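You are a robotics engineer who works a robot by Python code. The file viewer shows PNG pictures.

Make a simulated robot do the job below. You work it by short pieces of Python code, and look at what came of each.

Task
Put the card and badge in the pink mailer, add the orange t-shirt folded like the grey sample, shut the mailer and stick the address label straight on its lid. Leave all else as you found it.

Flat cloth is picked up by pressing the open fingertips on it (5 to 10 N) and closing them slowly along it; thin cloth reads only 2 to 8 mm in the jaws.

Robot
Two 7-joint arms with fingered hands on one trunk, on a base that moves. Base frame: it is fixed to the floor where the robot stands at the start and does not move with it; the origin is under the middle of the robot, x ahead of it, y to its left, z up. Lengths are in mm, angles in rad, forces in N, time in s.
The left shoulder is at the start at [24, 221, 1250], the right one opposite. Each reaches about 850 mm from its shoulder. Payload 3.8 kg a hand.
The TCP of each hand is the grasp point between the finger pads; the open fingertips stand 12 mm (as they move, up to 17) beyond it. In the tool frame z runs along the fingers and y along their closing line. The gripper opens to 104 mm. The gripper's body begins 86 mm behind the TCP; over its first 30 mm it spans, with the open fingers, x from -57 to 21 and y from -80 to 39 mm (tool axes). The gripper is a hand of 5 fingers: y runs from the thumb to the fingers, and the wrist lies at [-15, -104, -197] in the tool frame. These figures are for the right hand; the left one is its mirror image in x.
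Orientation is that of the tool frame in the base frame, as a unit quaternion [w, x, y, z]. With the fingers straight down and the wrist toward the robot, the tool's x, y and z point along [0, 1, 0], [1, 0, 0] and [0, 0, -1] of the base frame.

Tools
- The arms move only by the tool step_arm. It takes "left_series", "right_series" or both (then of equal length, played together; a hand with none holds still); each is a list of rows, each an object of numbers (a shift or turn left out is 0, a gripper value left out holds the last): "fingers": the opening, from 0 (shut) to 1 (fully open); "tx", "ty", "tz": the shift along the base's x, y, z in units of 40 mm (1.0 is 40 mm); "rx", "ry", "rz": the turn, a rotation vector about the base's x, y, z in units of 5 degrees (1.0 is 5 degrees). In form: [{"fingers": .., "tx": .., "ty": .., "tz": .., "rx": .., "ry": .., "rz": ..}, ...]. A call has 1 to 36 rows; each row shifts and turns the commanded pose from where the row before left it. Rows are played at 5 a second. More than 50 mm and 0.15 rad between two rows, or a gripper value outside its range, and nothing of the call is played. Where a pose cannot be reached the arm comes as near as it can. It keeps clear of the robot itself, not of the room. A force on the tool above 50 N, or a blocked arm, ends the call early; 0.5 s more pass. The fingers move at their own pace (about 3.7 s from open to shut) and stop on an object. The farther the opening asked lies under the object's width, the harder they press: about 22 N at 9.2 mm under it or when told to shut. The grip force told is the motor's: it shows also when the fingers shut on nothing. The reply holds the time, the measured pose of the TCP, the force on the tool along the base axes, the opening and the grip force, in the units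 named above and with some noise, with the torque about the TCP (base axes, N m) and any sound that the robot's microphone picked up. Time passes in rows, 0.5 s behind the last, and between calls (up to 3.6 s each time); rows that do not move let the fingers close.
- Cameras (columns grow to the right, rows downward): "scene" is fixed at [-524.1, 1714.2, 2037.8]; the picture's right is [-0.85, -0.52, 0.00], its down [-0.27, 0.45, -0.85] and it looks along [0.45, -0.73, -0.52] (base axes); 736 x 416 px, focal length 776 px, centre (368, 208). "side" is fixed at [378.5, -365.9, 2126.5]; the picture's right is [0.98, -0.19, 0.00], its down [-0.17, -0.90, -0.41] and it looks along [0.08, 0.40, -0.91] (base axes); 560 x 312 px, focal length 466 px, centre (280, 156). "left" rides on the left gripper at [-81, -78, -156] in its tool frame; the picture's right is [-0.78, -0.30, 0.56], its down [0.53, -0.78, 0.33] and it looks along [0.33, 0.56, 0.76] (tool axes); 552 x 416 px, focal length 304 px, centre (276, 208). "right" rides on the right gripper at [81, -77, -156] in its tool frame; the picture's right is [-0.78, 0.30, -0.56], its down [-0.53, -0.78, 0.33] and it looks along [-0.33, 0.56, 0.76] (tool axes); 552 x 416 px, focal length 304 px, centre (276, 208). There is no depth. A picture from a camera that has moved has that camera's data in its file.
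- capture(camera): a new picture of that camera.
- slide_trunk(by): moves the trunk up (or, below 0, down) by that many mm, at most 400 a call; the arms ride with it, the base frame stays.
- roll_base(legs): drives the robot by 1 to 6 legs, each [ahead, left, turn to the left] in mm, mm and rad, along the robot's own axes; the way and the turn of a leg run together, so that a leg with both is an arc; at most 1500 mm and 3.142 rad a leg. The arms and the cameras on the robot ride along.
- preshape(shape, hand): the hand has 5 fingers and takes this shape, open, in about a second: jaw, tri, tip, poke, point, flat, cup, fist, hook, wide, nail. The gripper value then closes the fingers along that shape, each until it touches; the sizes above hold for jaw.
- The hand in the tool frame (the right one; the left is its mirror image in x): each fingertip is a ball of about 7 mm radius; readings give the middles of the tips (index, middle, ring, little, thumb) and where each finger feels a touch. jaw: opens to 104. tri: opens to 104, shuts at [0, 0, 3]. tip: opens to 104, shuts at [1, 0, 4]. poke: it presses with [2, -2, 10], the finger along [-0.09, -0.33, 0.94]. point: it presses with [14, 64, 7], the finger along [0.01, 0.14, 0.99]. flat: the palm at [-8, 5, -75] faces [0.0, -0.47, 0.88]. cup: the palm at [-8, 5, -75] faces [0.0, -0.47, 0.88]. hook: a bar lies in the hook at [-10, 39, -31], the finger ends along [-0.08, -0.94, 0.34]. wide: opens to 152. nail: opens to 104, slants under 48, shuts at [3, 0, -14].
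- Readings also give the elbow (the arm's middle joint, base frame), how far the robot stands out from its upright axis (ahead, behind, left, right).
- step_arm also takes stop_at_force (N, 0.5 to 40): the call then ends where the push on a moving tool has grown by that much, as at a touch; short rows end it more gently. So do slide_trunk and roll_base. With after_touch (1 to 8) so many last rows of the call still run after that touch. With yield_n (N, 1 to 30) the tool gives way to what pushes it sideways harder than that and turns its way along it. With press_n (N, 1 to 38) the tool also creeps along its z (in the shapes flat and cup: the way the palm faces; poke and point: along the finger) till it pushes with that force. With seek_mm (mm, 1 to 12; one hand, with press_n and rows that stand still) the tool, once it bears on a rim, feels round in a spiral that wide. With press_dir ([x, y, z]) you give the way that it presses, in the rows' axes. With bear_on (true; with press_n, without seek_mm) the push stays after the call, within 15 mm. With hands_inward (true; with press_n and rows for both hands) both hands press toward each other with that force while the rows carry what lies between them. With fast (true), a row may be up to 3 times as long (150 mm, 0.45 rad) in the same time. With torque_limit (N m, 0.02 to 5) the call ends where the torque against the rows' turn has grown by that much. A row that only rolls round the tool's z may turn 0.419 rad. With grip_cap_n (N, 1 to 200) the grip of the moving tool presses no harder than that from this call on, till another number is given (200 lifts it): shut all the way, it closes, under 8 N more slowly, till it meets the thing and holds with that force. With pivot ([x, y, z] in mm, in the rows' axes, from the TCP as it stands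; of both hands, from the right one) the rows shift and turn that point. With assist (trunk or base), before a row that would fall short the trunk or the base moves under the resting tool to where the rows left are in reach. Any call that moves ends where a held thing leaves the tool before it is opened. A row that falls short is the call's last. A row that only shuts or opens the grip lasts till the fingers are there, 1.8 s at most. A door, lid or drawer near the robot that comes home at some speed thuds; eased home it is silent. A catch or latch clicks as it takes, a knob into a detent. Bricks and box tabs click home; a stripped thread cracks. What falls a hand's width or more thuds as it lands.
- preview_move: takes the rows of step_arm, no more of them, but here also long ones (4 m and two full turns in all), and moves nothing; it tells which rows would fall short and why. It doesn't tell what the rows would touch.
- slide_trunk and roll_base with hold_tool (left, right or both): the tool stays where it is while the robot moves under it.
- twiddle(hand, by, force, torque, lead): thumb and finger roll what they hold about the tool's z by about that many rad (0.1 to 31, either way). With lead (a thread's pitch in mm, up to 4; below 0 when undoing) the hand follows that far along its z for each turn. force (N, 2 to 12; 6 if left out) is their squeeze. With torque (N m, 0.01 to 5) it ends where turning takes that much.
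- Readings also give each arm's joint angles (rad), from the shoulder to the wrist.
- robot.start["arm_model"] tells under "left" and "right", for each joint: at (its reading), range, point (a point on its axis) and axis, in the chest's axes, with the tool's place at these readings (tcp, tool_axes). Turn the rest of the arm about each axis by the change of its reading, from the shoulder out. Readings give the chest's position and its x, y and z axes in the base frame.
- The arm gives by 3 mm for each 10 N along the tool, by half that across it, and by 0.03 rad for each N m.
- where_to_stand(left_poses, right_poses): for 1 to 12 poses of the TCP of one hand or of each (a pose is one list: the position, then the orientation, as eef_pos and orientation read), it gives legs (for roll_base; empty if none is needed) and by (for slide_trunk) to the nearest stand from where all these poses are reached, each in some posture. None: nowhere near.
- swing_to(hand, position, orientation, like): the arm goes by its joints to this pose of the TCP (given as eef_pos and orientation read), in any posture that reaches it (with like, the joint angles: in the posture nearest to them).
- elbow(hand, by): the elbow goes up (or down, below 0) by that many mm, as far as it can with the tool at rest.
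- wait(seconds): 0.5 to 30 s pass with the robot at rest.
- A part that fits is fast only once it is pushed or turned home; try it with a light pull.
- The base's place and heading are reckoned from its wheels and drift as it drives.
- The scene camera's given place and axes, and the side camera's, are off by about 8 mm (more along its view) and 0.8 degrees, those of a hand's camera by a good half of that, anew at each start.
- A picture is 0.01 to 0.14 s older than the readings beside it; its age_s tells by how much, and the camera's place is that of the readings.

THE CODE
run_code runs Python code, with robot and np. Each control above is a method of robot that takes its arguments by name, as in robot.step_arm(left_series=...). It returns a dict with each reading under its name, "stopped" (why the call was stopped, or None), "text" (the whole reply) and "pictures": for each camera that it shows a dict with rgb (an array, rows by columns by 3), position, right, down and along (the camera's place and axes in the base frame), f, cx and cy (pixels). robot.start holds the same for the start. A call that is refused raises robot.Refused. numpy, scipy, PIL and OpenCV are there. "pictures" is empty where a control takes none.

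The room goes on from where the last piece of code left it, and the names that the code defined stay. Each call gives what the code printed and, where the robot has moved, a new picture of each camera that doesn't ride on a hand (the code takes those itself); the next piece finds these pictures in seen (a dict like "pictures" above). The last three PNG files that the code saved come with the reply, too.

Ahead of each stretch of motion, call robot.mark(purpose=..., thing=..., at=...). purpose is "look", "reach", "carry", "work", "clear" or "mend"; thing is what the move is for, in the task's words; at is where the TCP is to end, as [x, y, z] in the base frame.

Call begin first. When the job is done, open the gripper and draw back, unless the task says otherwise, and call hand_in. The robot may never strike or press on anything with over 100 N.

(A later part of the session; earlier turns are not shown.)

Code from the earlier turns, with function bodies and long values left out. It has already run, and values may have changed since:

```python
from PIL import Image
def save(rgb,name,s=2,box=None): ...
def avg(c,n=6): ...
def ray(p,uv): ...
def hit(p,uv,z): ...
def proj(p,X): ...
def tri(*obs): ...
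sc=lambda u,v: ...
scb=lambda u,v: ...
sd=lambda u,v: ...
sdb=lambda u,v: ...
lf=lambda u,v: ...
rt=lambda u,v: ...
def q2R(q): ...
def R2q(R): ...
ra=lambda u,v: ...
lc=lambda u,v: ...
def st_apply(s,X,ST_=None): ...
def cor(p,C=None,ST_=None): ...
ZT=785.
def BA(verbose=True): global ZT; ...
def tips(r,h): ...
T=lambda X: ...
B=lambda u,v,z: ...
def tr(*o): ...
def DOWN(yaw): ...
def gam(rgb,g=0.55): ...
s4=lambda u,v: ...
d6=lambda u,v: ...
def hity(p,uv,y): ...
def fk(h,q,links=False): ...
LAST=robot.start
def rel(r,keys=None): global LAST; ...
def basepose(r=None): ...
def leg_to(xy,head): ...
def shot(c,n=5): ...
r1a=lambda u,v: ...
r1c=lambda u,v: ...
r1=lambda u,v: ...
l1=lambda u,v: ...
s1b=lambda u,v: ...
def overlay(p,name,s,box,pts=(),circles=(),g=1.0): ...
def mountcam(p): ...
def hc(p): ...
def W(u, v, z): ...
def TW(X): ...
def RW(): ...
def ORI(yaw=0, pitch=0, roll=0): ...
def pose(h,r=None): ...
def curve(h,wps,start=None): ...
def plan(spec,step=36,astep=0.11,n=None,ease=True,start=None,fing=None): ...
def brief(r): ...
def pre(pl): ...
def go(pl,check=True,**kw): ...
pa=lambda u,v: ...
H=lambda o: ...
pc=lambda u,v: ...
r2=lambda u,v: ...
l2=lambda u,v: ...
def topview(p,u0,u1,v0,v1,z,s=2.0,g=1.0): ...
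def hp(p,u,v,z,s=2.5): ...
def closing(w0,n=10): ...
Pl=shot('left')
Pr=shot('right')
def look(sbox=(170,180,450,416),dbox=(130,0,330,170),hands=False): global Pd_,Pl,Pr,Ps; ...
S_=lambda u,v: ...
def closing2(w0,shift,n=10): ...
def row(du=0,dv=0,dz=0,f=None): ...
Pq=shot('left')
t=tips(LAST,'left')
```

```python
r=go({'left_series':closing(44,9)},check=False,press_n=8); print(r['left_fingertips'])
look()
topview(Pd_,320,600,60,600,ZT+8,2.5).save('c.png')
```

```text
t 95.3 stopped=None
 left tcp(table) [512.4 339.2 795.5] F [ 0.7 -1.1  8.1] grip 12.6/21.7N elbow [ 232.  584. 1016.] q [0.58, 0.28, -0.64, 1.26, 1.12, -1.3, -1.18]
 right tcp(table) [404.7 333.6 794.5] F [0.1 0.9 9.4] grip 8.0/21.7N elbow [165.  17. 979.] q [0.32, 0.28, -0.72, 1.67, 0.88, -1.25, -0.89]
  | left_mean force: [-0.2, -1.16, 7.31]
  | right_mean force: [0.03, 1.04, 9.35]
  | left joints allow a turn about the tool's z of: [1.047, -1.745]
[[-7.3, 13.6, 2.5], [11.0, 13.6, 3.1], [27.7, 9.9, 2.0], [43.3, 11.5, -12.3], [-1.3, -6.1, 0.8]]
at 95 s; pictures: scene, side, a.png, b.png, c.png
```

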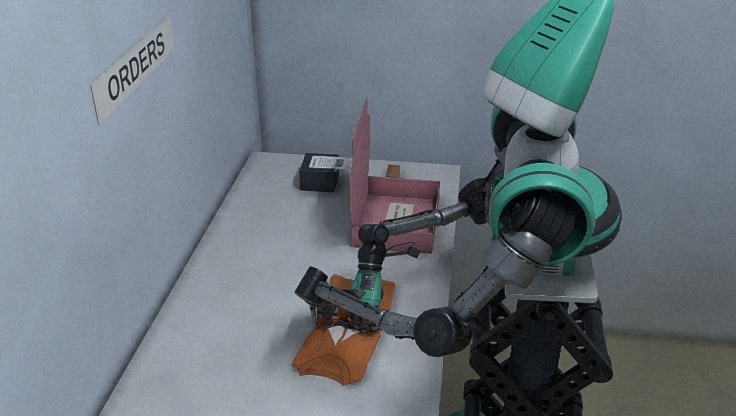

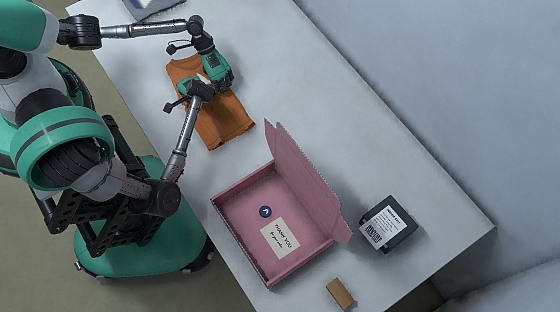

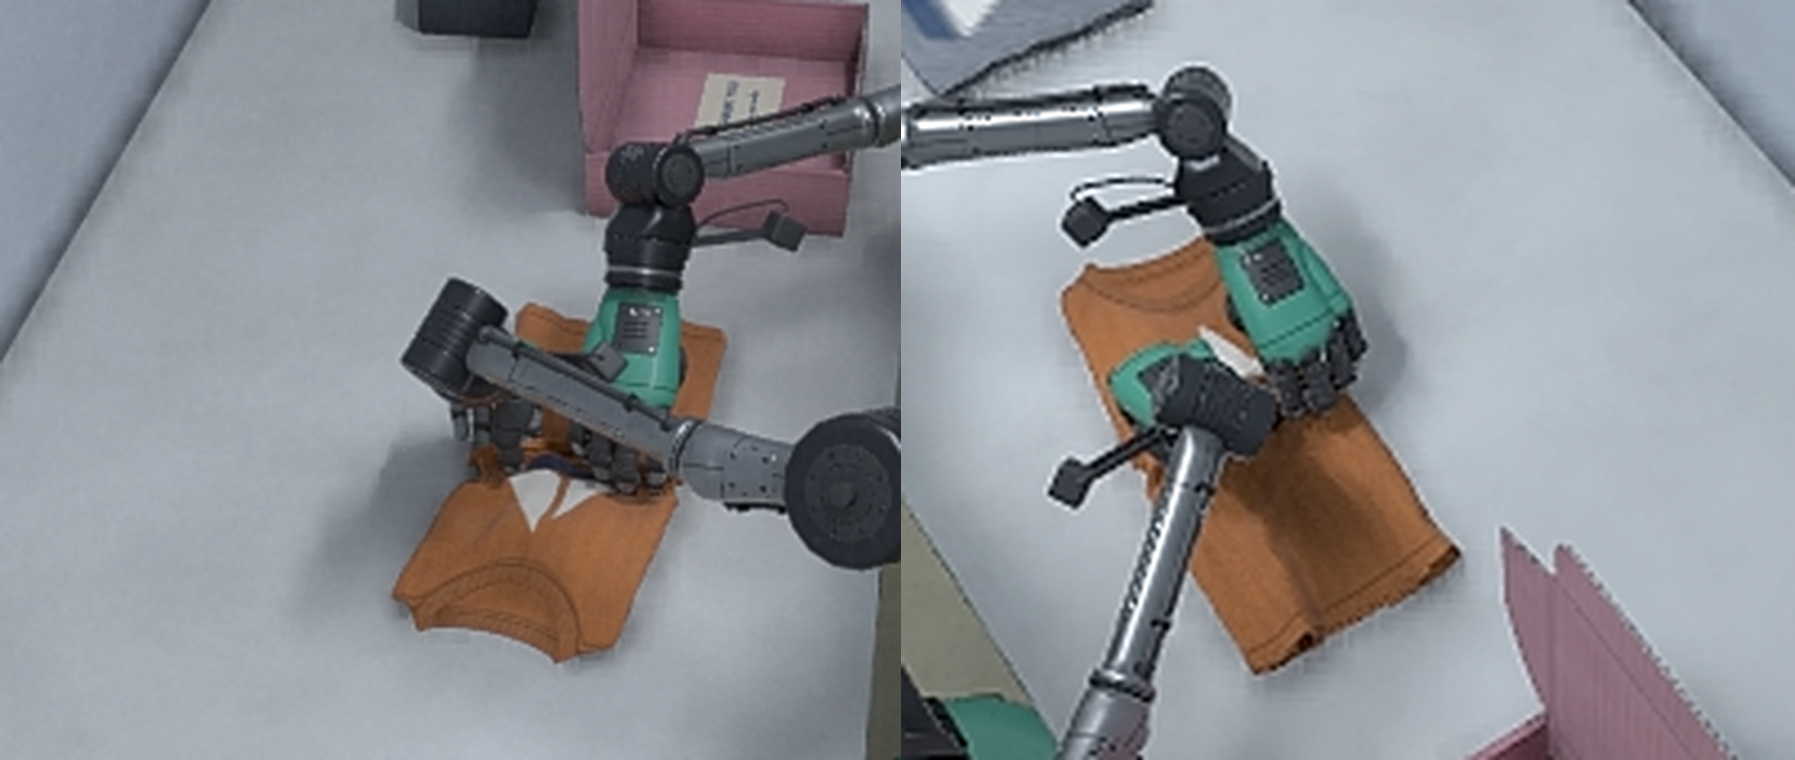

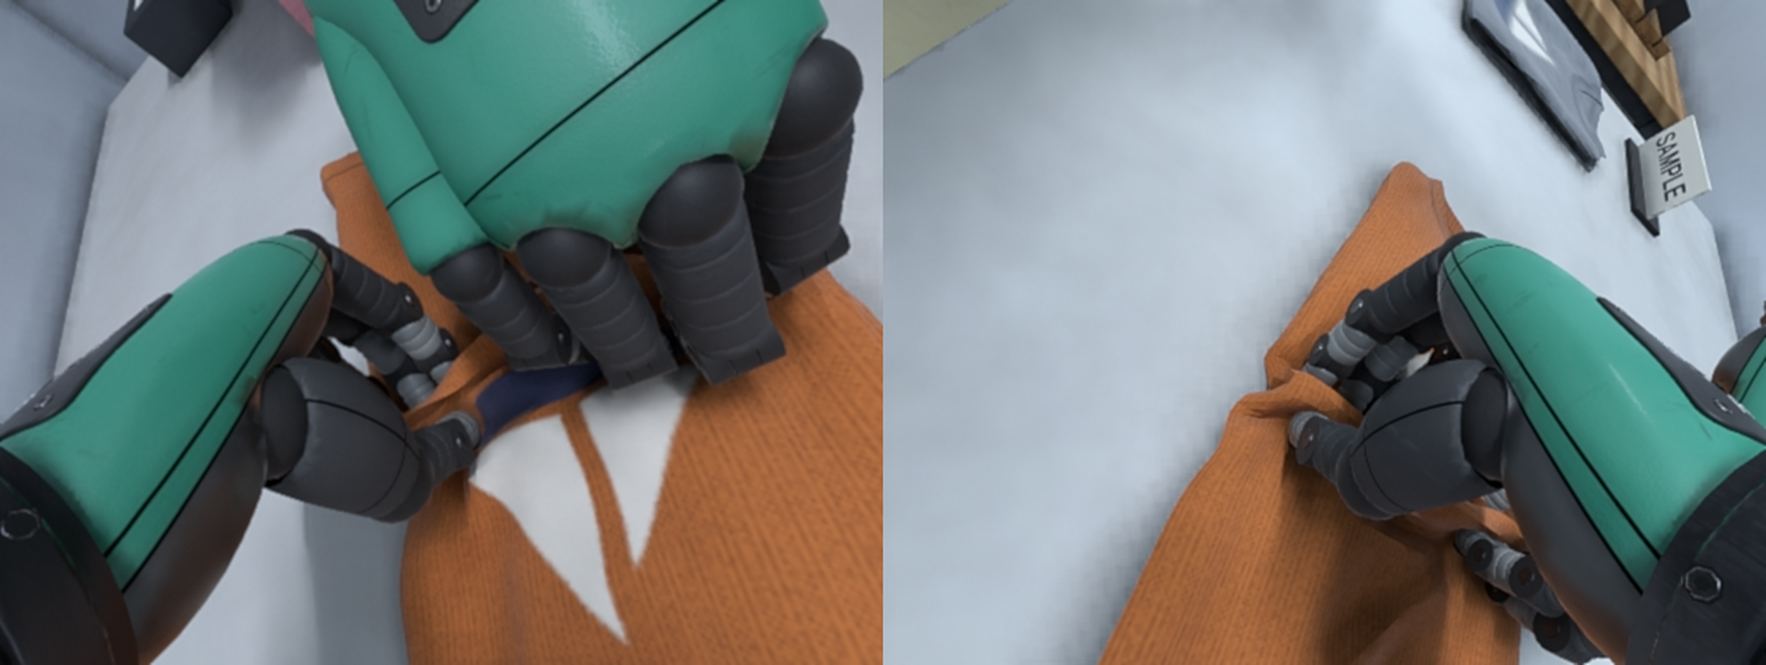

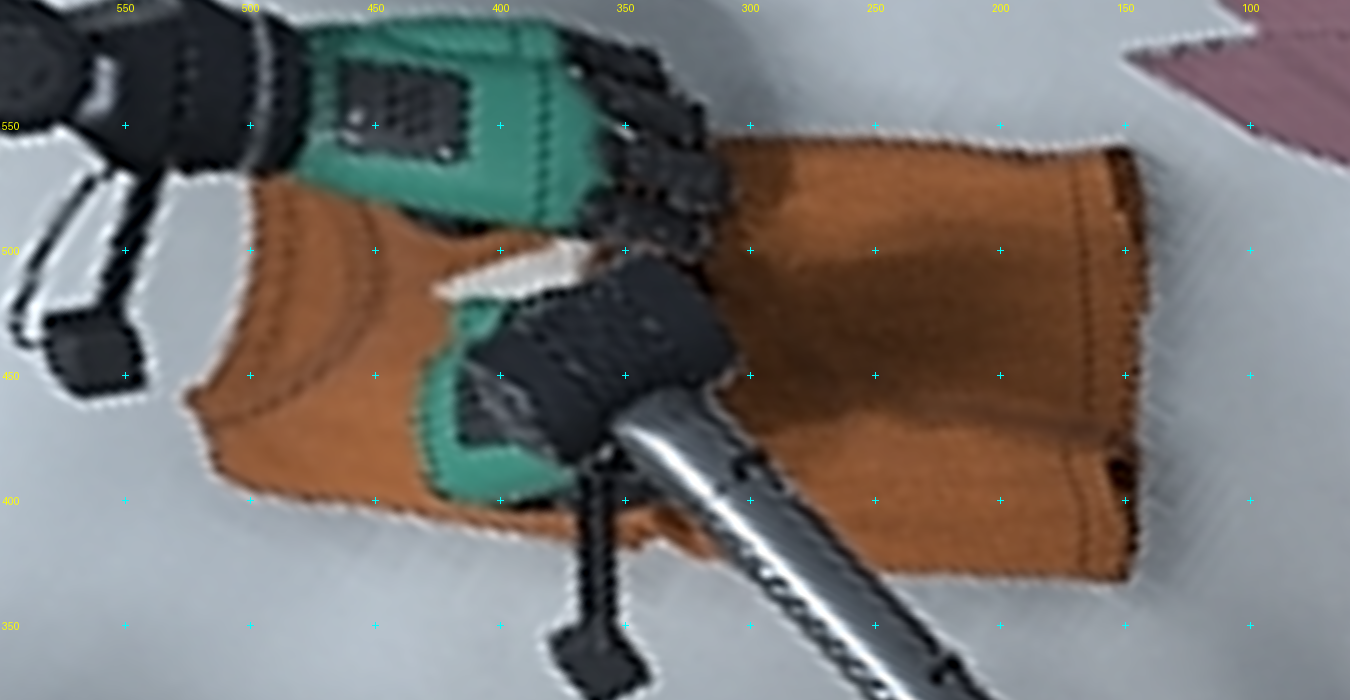

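```python
robot.mark(purpose='carry',thing='orange t-shirt',at=W(345,333,1075).tolist())
r=go(plan({'left':[(W(510,339,860),ORI(-90)),(W(480,339,1000),ORI(-90)),(W(453,339,1075),ORI(-90))],'right':[(W(401,333.5,861),ORI(90)),(W(371,333.5,1003),ORI(90)),(W(344,333.5,1078),ORI(90))]},step=20))
look(sbox=(250,130,480,370),dbox=(110,0,300,170))
```

```text
PREVIEW every row is in reach
t 99.0 stopped=None
 left tcp(table) [ 453.   340.7 1070.7] F [-0.8 -0.2 -0.6] grip 11.9/22.2N elbow [ 275.  625. 1072.] q [0.83, 0.42, -0.54, 1.9, 1.33, -1.74, -0.54]
 right tcp(table) [ 343.   331.7 1072.5] F [ 0.8 -0.1  0. ] grip 3.8/22.2N elbow [ 271.   -2. 1053.] q [0.77, 0.34, -0.71, 2.22, 1.22, -1.72, -0.19]
  | left joints allow a turn about the tool's z of: [2.618, -1.571]
  | right joints allow a turn about the tool's z of: [3.491, -1.571]
at 100 s; pictures: scene, side, a.png, b.png
```

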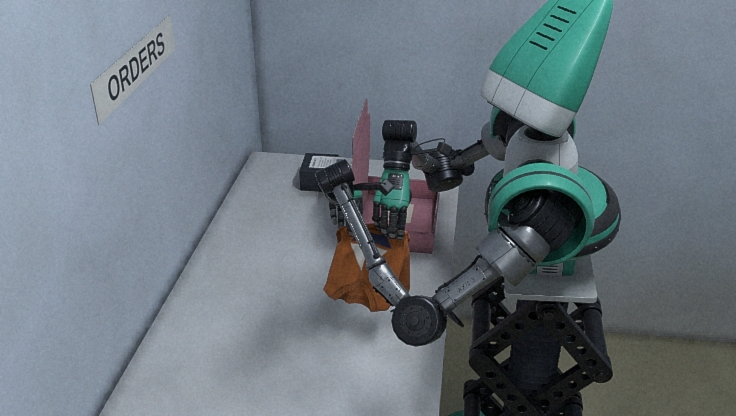

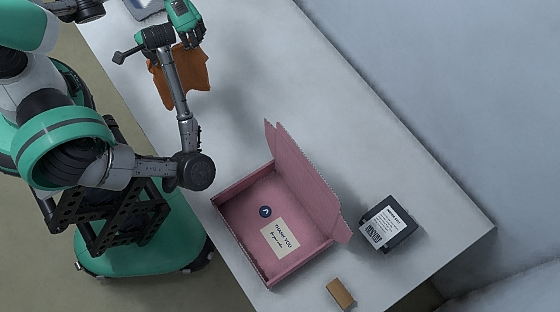

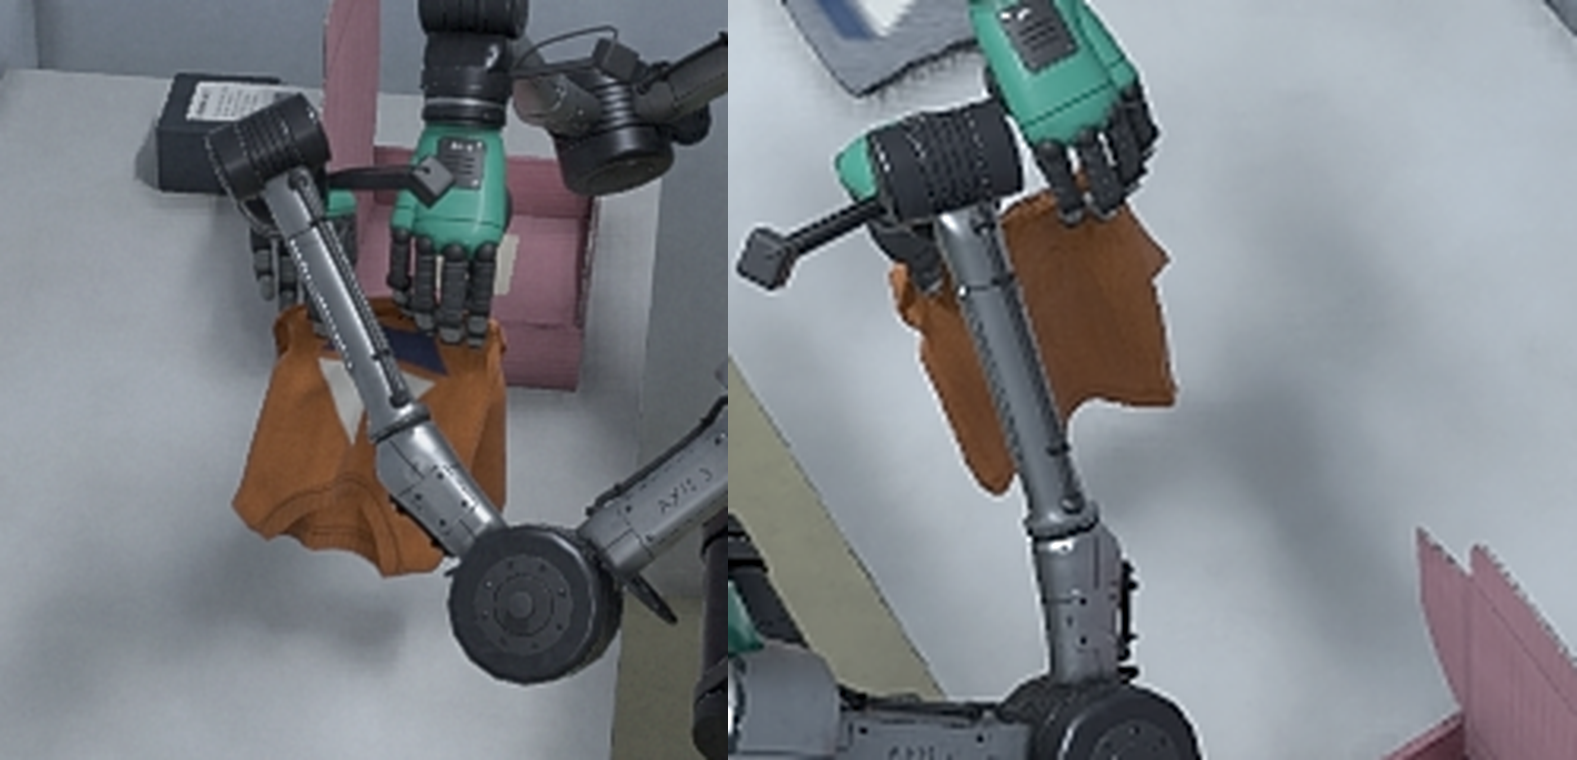

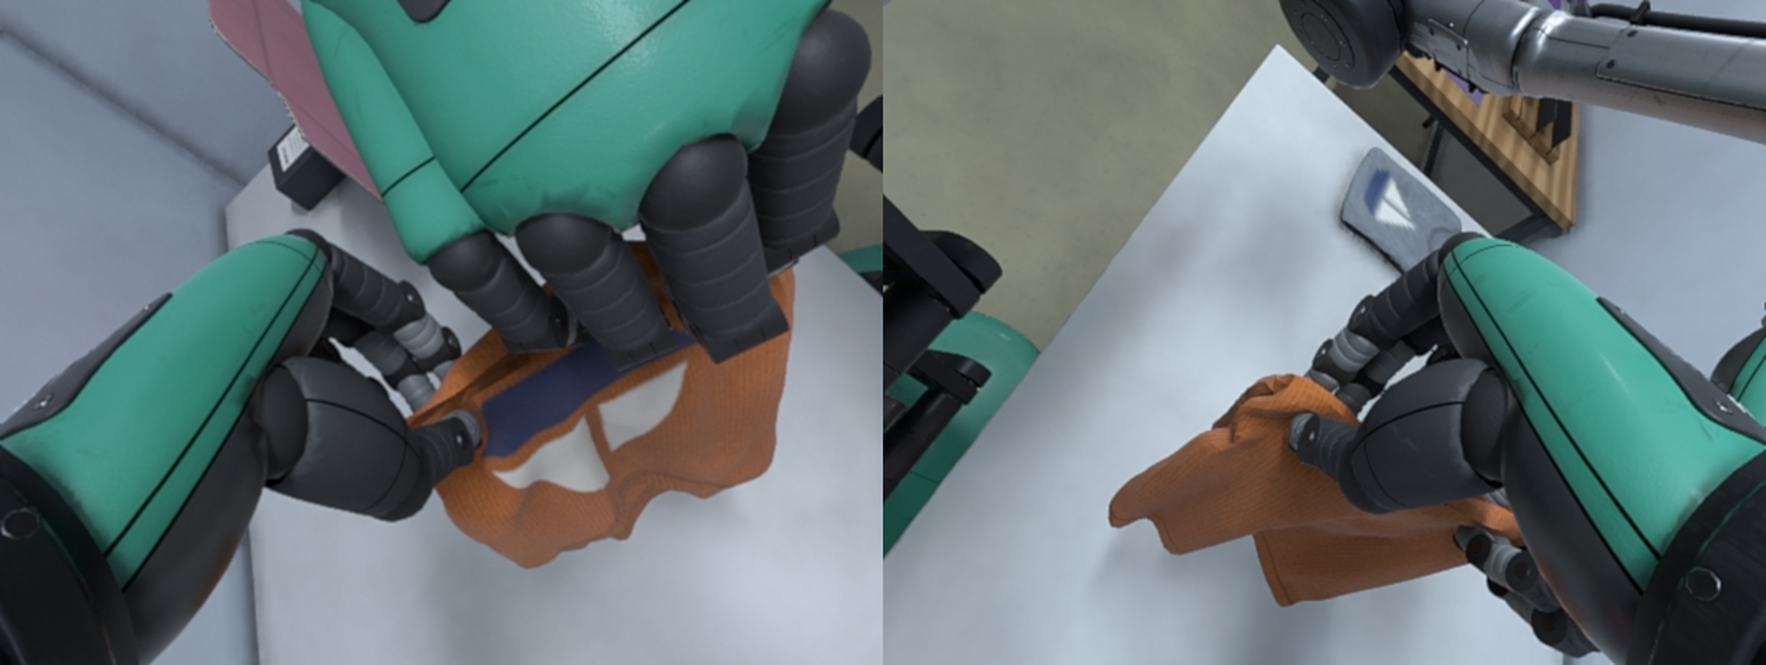

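```python
save(gam(Pd_['rgb'],0.6),'a.png',12,box=(135,25,235,120))
save(gam(Ps['rgb'],0.6),'b.png',11,box=(312,210,425,320))
a=Image.fromarray(gam(Pr['rgb'],0.6)).crop((125,215,425,400)).resize((1500,925),Image.LANCZOS)
b=Image.fromarray(gam(Pl['rgb'],0.6)).crop((230,190,530,375)).resize((1500,925),Image.LANCZOS)
im=Image.new('RGB',(1500,1850)); im.paste(a,(0,0)); im.paste(b,(0,925)); im.save('c.png')
```

```text
at 100 s; pictures: a.png, b.png, c.png
```

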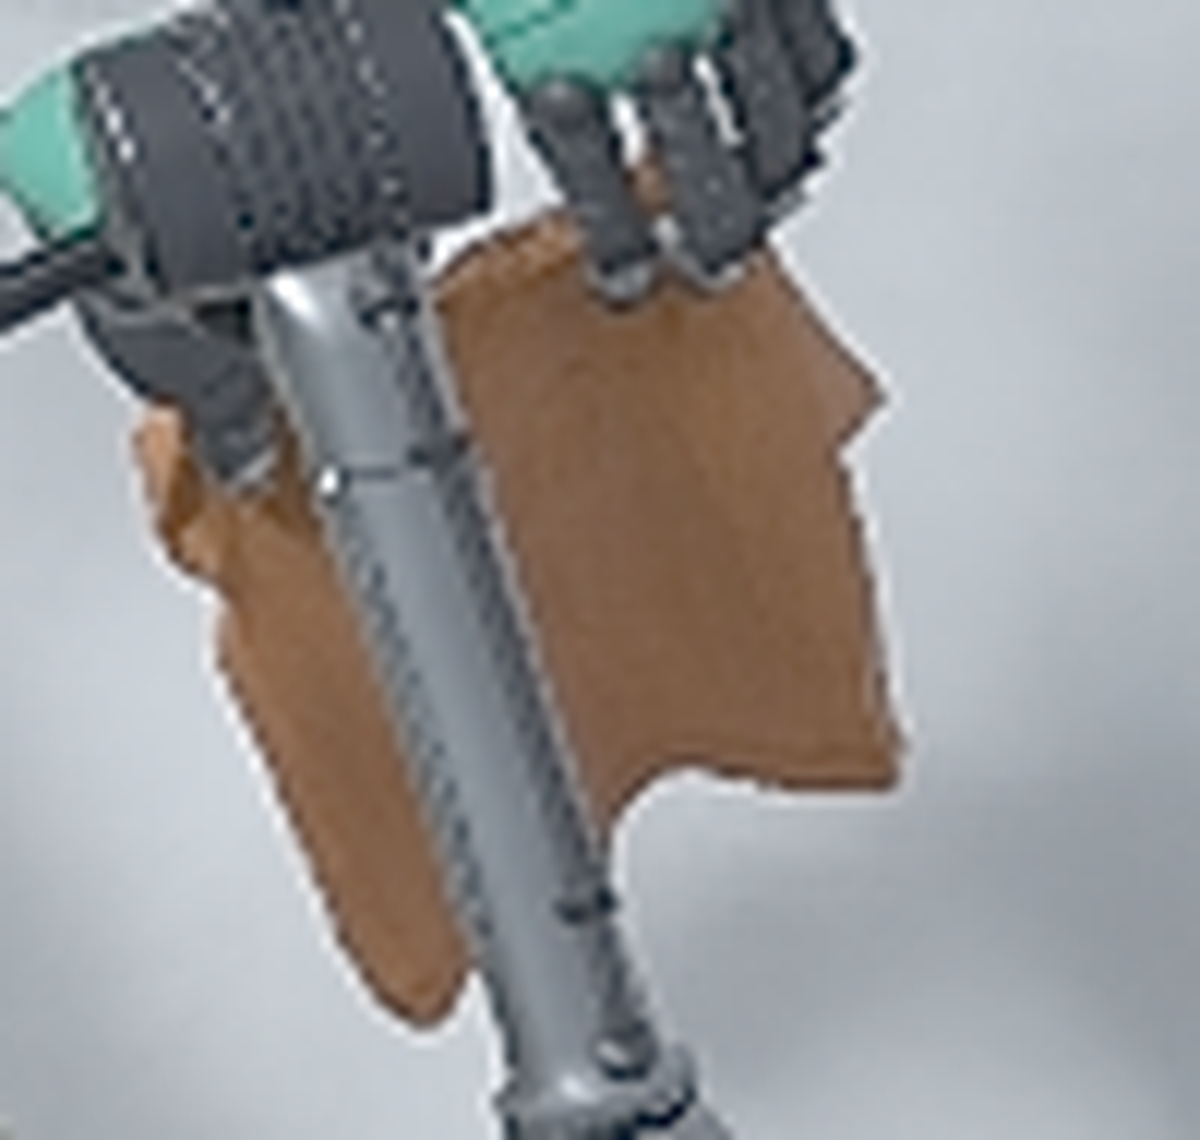

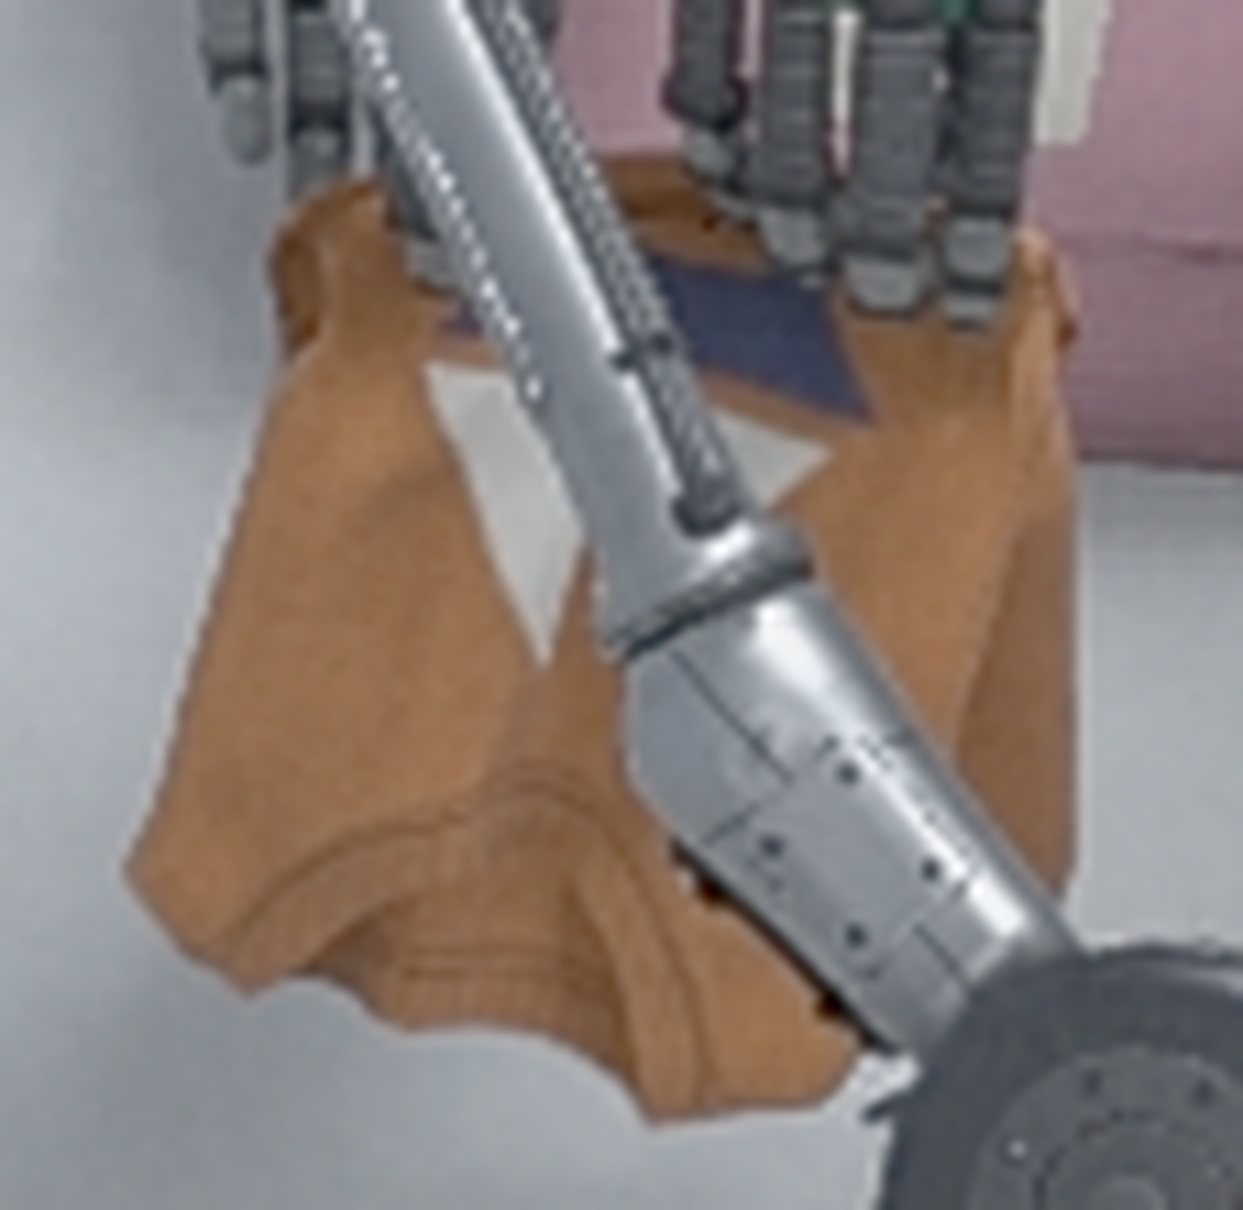

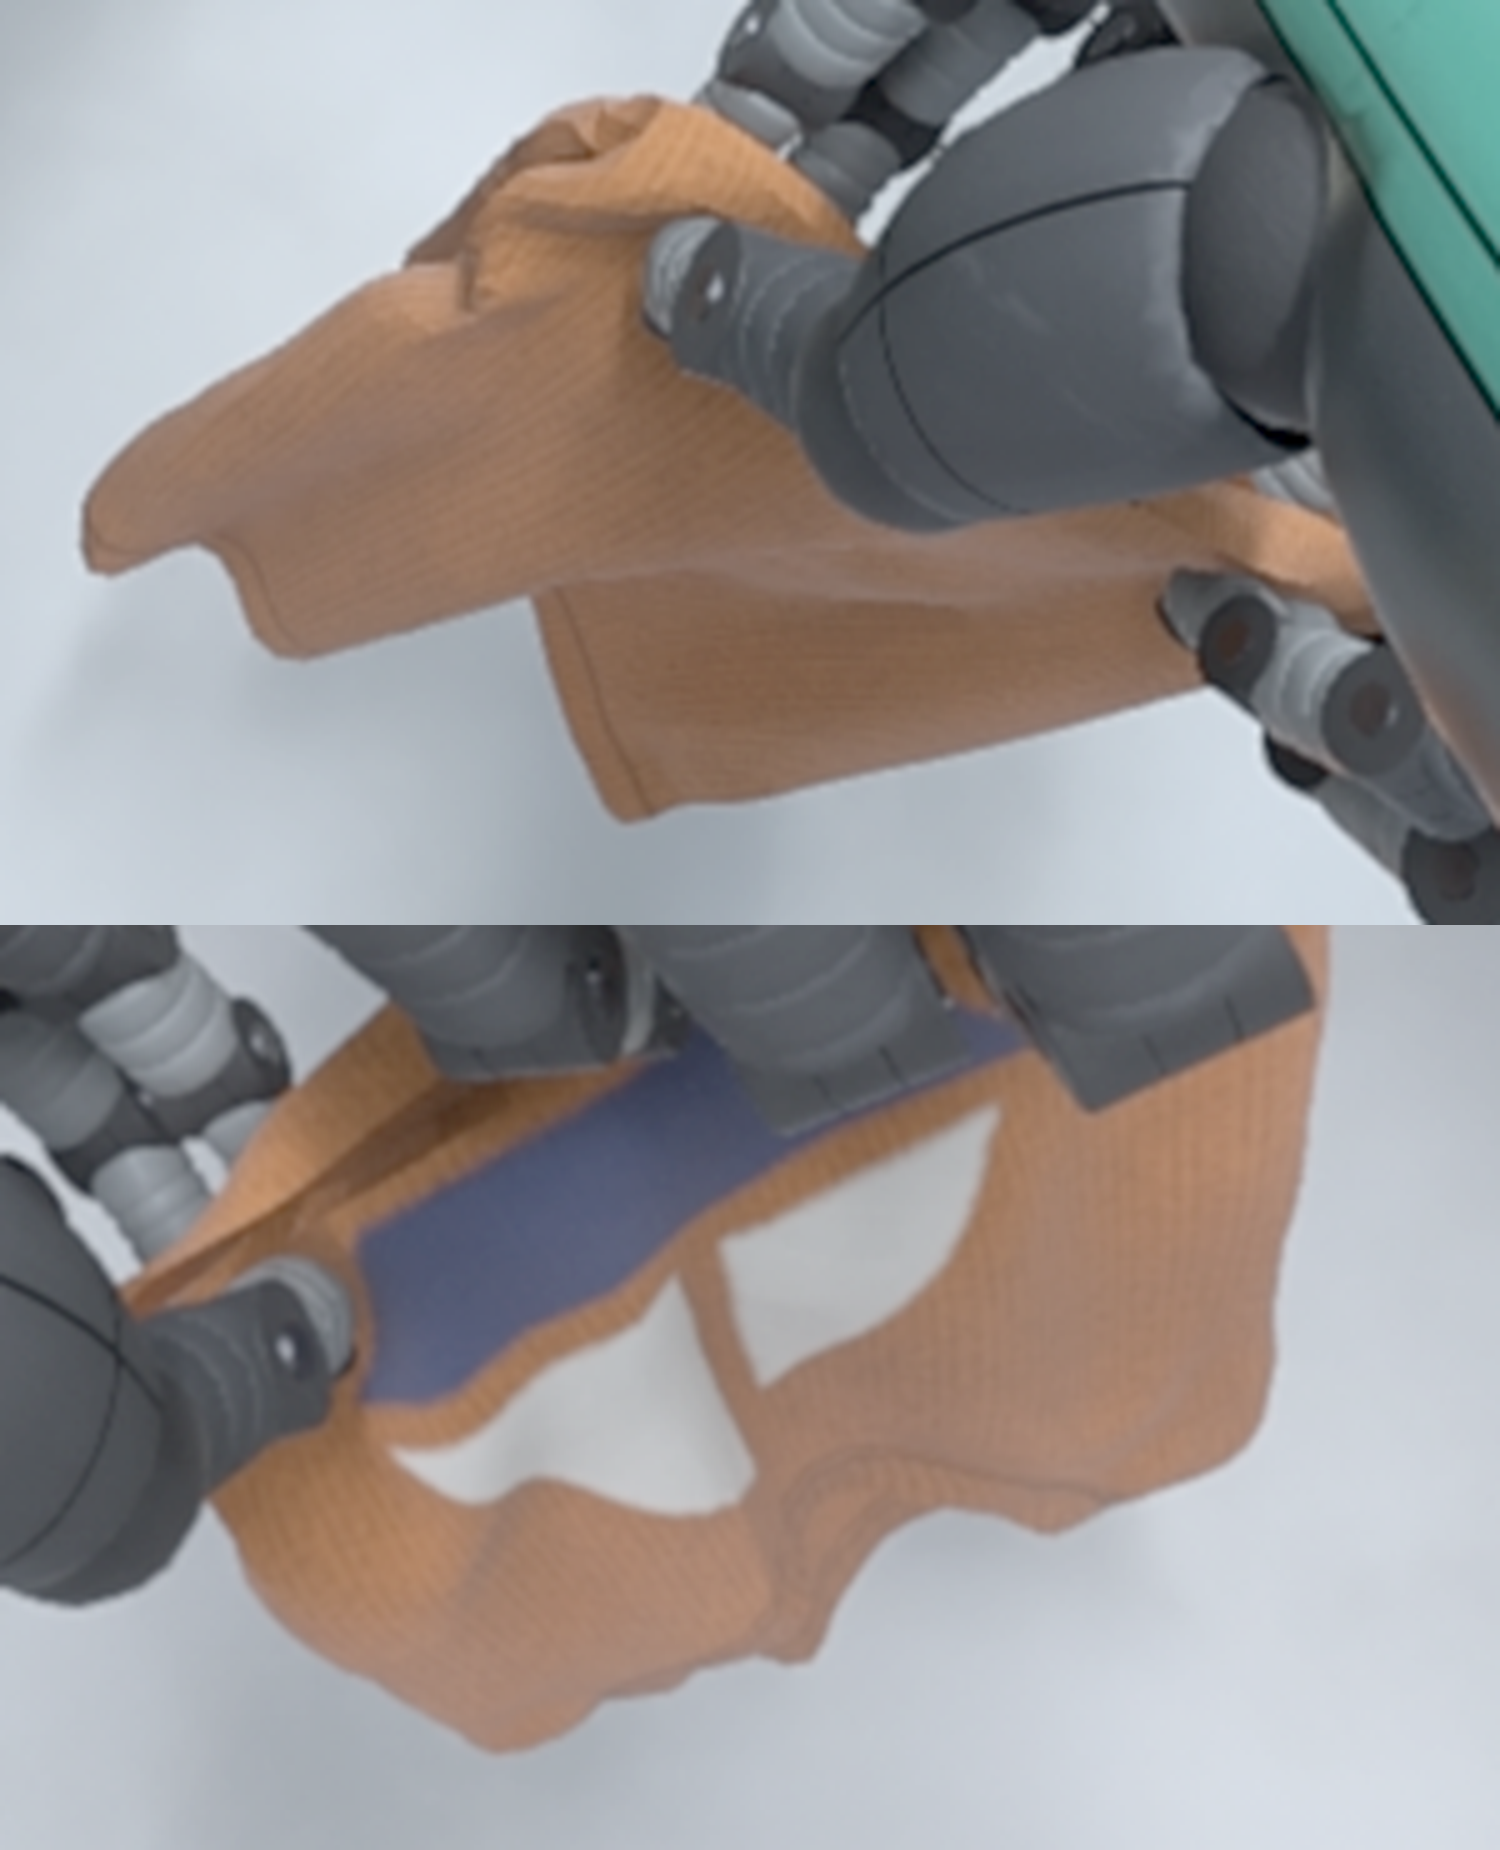

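```python
dA=lambda u,v:(cor(Pd_),(135+u/12,25+v/12)); sB=lambda u,v:(cor(Ps),(312+u/11,210+v/11))
rC=lambda u,v:(cor(Pr),(125+u/5,215+v/5)); lC=lambda u,v:(cor(Pl),(230+u/5,190+(v-925)/5))
for n,o in(('hem far',(dA(895,785),rC(625,822))),('hem near',(dA(420,1028),rC(92,570))),('shoulder far',(sB(124,875),dA(887,398),lC(497,1752))),('collar tip near',(sB(652,1130),lC(1055,1533))),('collar tip far',(sB(248,995),lC(610,1700))),('shoulder near',(sB(850,1080),lC(1255,1440))),('hull near',(sB(876,422),lC(1035,1045))),('sail far',(sB(425,368),lC(387,1448))),('sail near',(sB(835,453),lC(1000,1105)))):
    X,e=tri(*o); print(n,T(X),e)
for z in (870,880,890): print(z,[T(hit(*rC(u,v),z)) for u,v in((92,570),(200,542),(290,660),(535,598),(625,822))])
```

```text
hem far [464.  285.4 878.7] [0.4 0.4]
hem near [326.4 288.3 884. ] [0.4 0.4]
shoulder far [515.4 373.4 914.9] [6.  5.5 8.6]
collar tip near [402.2 381.2 873. ] [0.1 0.1]
collar tip far [489.9 379.8 899.3] [1.7 1.7]
shoulder near [361.6 382.1 891.8] [1.4 1.4]
hull near [ 361.2  352.2 1038.6] [0.7 0.7]
sail far [ 451.5  361.3 1049.4] [0.2 0.2]
sail near [ 368.6  354.3 1031.7] [0. 0.]
870 [array([329.3, 289.8, 870. ]), array([347., 303., 870.]), array([376.5, 289.1, 870. ]), array([426.2, 322. , 870. ]), array([468.6, 286. , 870. ])]
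880 [array([327.5, 288.8, 880. ]), array([344.7, 301.6, 880. ]), array([373.4, 288.1, 880. ]), array([421.7, 320.1, 880. ]), array([462.9, 285.1, 880. ])]
890 [array([325.7, 287.8, 890. ]), array([342.4, 300.2, 890. ]), array([370.3, 287.2, 890. ]), array([417.2, 318.2, 890. ]), array([457.2, 284.2, 890. ])]
at 100 s; pictures: none, as the robot has not moved
```

```python
robot.mark(purpose='mend',thing='orange t-shirt',at=W(343,150,812).tolist())
Rw=[(W(343,385,1000),ORI(90,0)),(W(343,366,972),ORI(90,2)),(W(343,305,967),ORI(90,5)),(W(343,262,950),ORI(90,7)),(W(343,215,908),ORI(90,10)),(W(343,175,856),ORI(90,13))]
Lw=[(W(453,392,1002),ORI(-90,0)),(W(453,373,974),ORI(-90,-2)),(W(453,312,968),ORI(-90,-5)),(W(453,272,946),ORI(-90,-7)),(W(453,232,900),ORI(-90,-10)),(W(453,198,850),ORI(-90,-13))]
r=go(plan({'left':Lw,'right':Rw},step=16))
look(sbox=(270,180,480,400),dbox=(110,20,300,190))
topview(Pd_,260,560,40,500,ZT+12,2.5).save('c.png')
```

```text
PREVIEW every row is in reach
t 105.5 stopped=None
 left tcp(table) [452.5 196.8 849.9] F [-0.5 -0.7 -0.2] grip 11.5/21.9N elbow [ 265.  513. 1035.] q [0.74, 0.06, -0.99, 1.39, 0.84, -1.4, -0.62]
 right tcp(table) [343.8 175.1 856.1] F [0.6 0.4 0.2] grip 3.5/22.2N elbow [  86. -150. 1065.] q [0.0, 0.94, -0.43, 2.06, 1.58, -1.05, -1.16]
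  | left joints allow a turn about the tool's z of: [1.047, -1.571]
  | right joints allow a turn about the tool's z of: [2.269, -1.745]
at 106 s; pictures: scene, side, a.png, b.png, c.png
```

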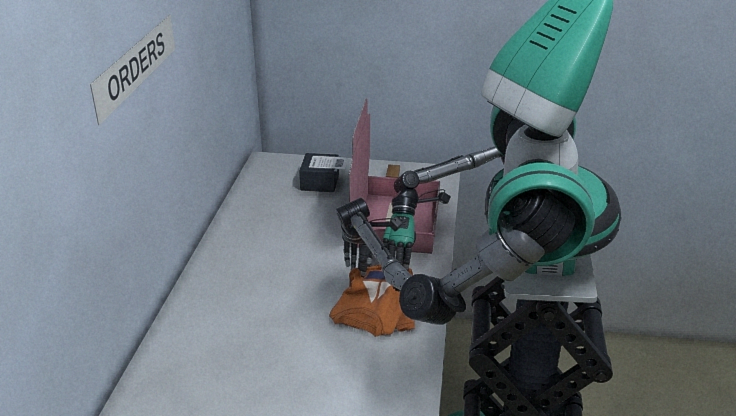

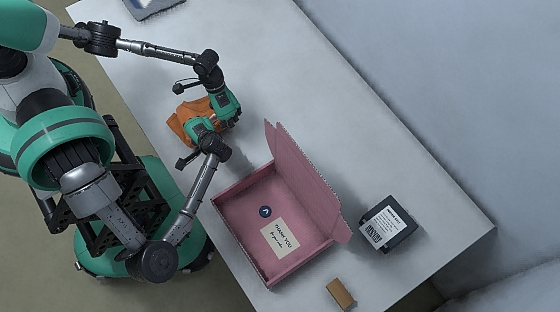

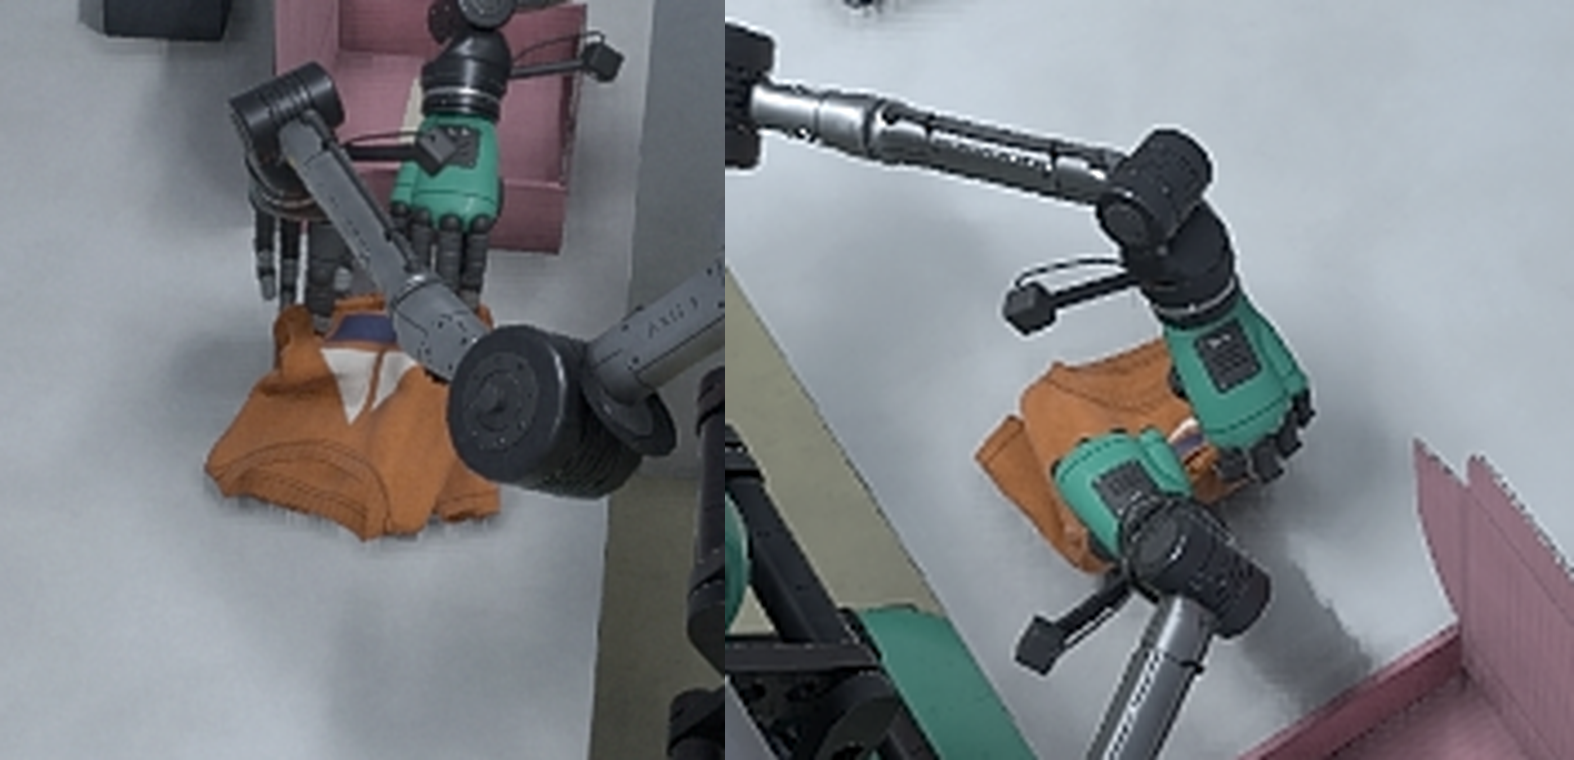

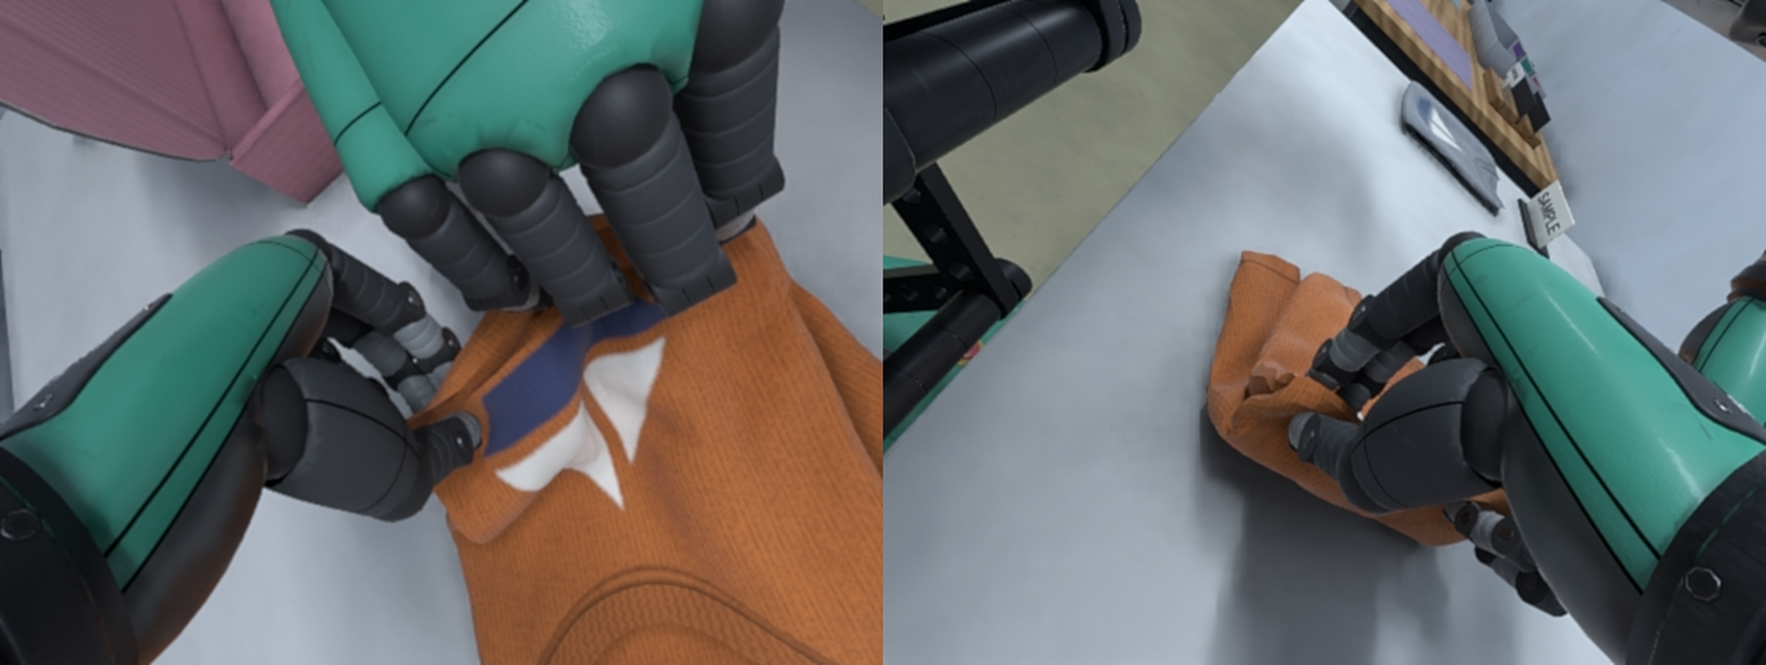

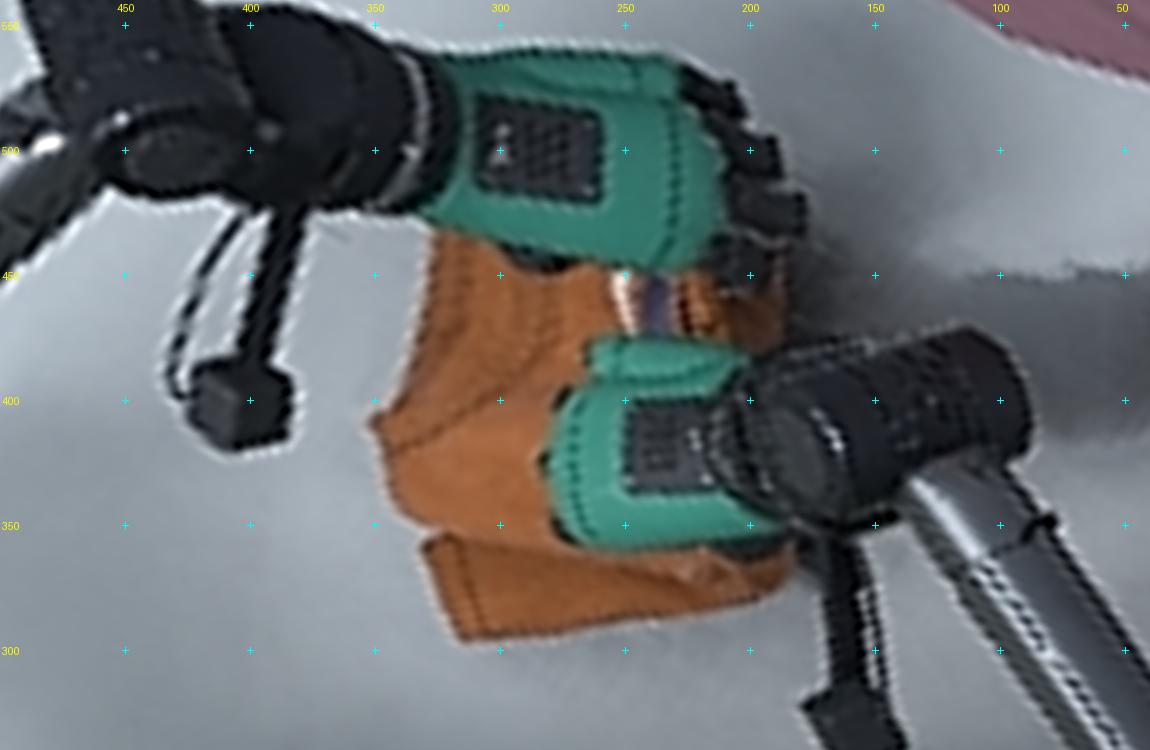

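```python
r=go(plan({'left':[(W(449,172,826),ORI(-88,-15)),(W(446,156,815),ORI(-85,-15))],'right':[(W(339,148,827),ORI(92,15)),(W(337,130,813),ORI(95,15))]},step=12))
look(sbox=(270,180,480,400),dbox=(110,20,300,190))
topview(Pd_,260,560,40,500,ZT+12,2.5).save('c.png')
```

```text
PREVIEW every row is in reach
t 107.4 stopped=None
 left tcp(table) [446.8 156.4 814.8] F [-0.8 -0.5 -0.1] grip 11.5/22.1N elbow [ 275.  480. 1048.] q [0.82, -0.05, -1.15, 1.19, 0.84, -1.26, -0.47]
 right tcp(table) [336.8 130.2 813. ] F [ 0.8 -0.2  0.2] grip 3.5/21.9N elbow [  76. -151. 1066.] q [-0.06, 0.94, -0.39, 1.88, 1.74, -1.12, -1.5]
  | left joints allow a turn about the tool's z of: [0.698, -1.396]
  | right joints allow a turn about the tool's z of: [2.443, -1.745]
at 107 s; pictures: scene, side, a.png, b.png, c.png
```

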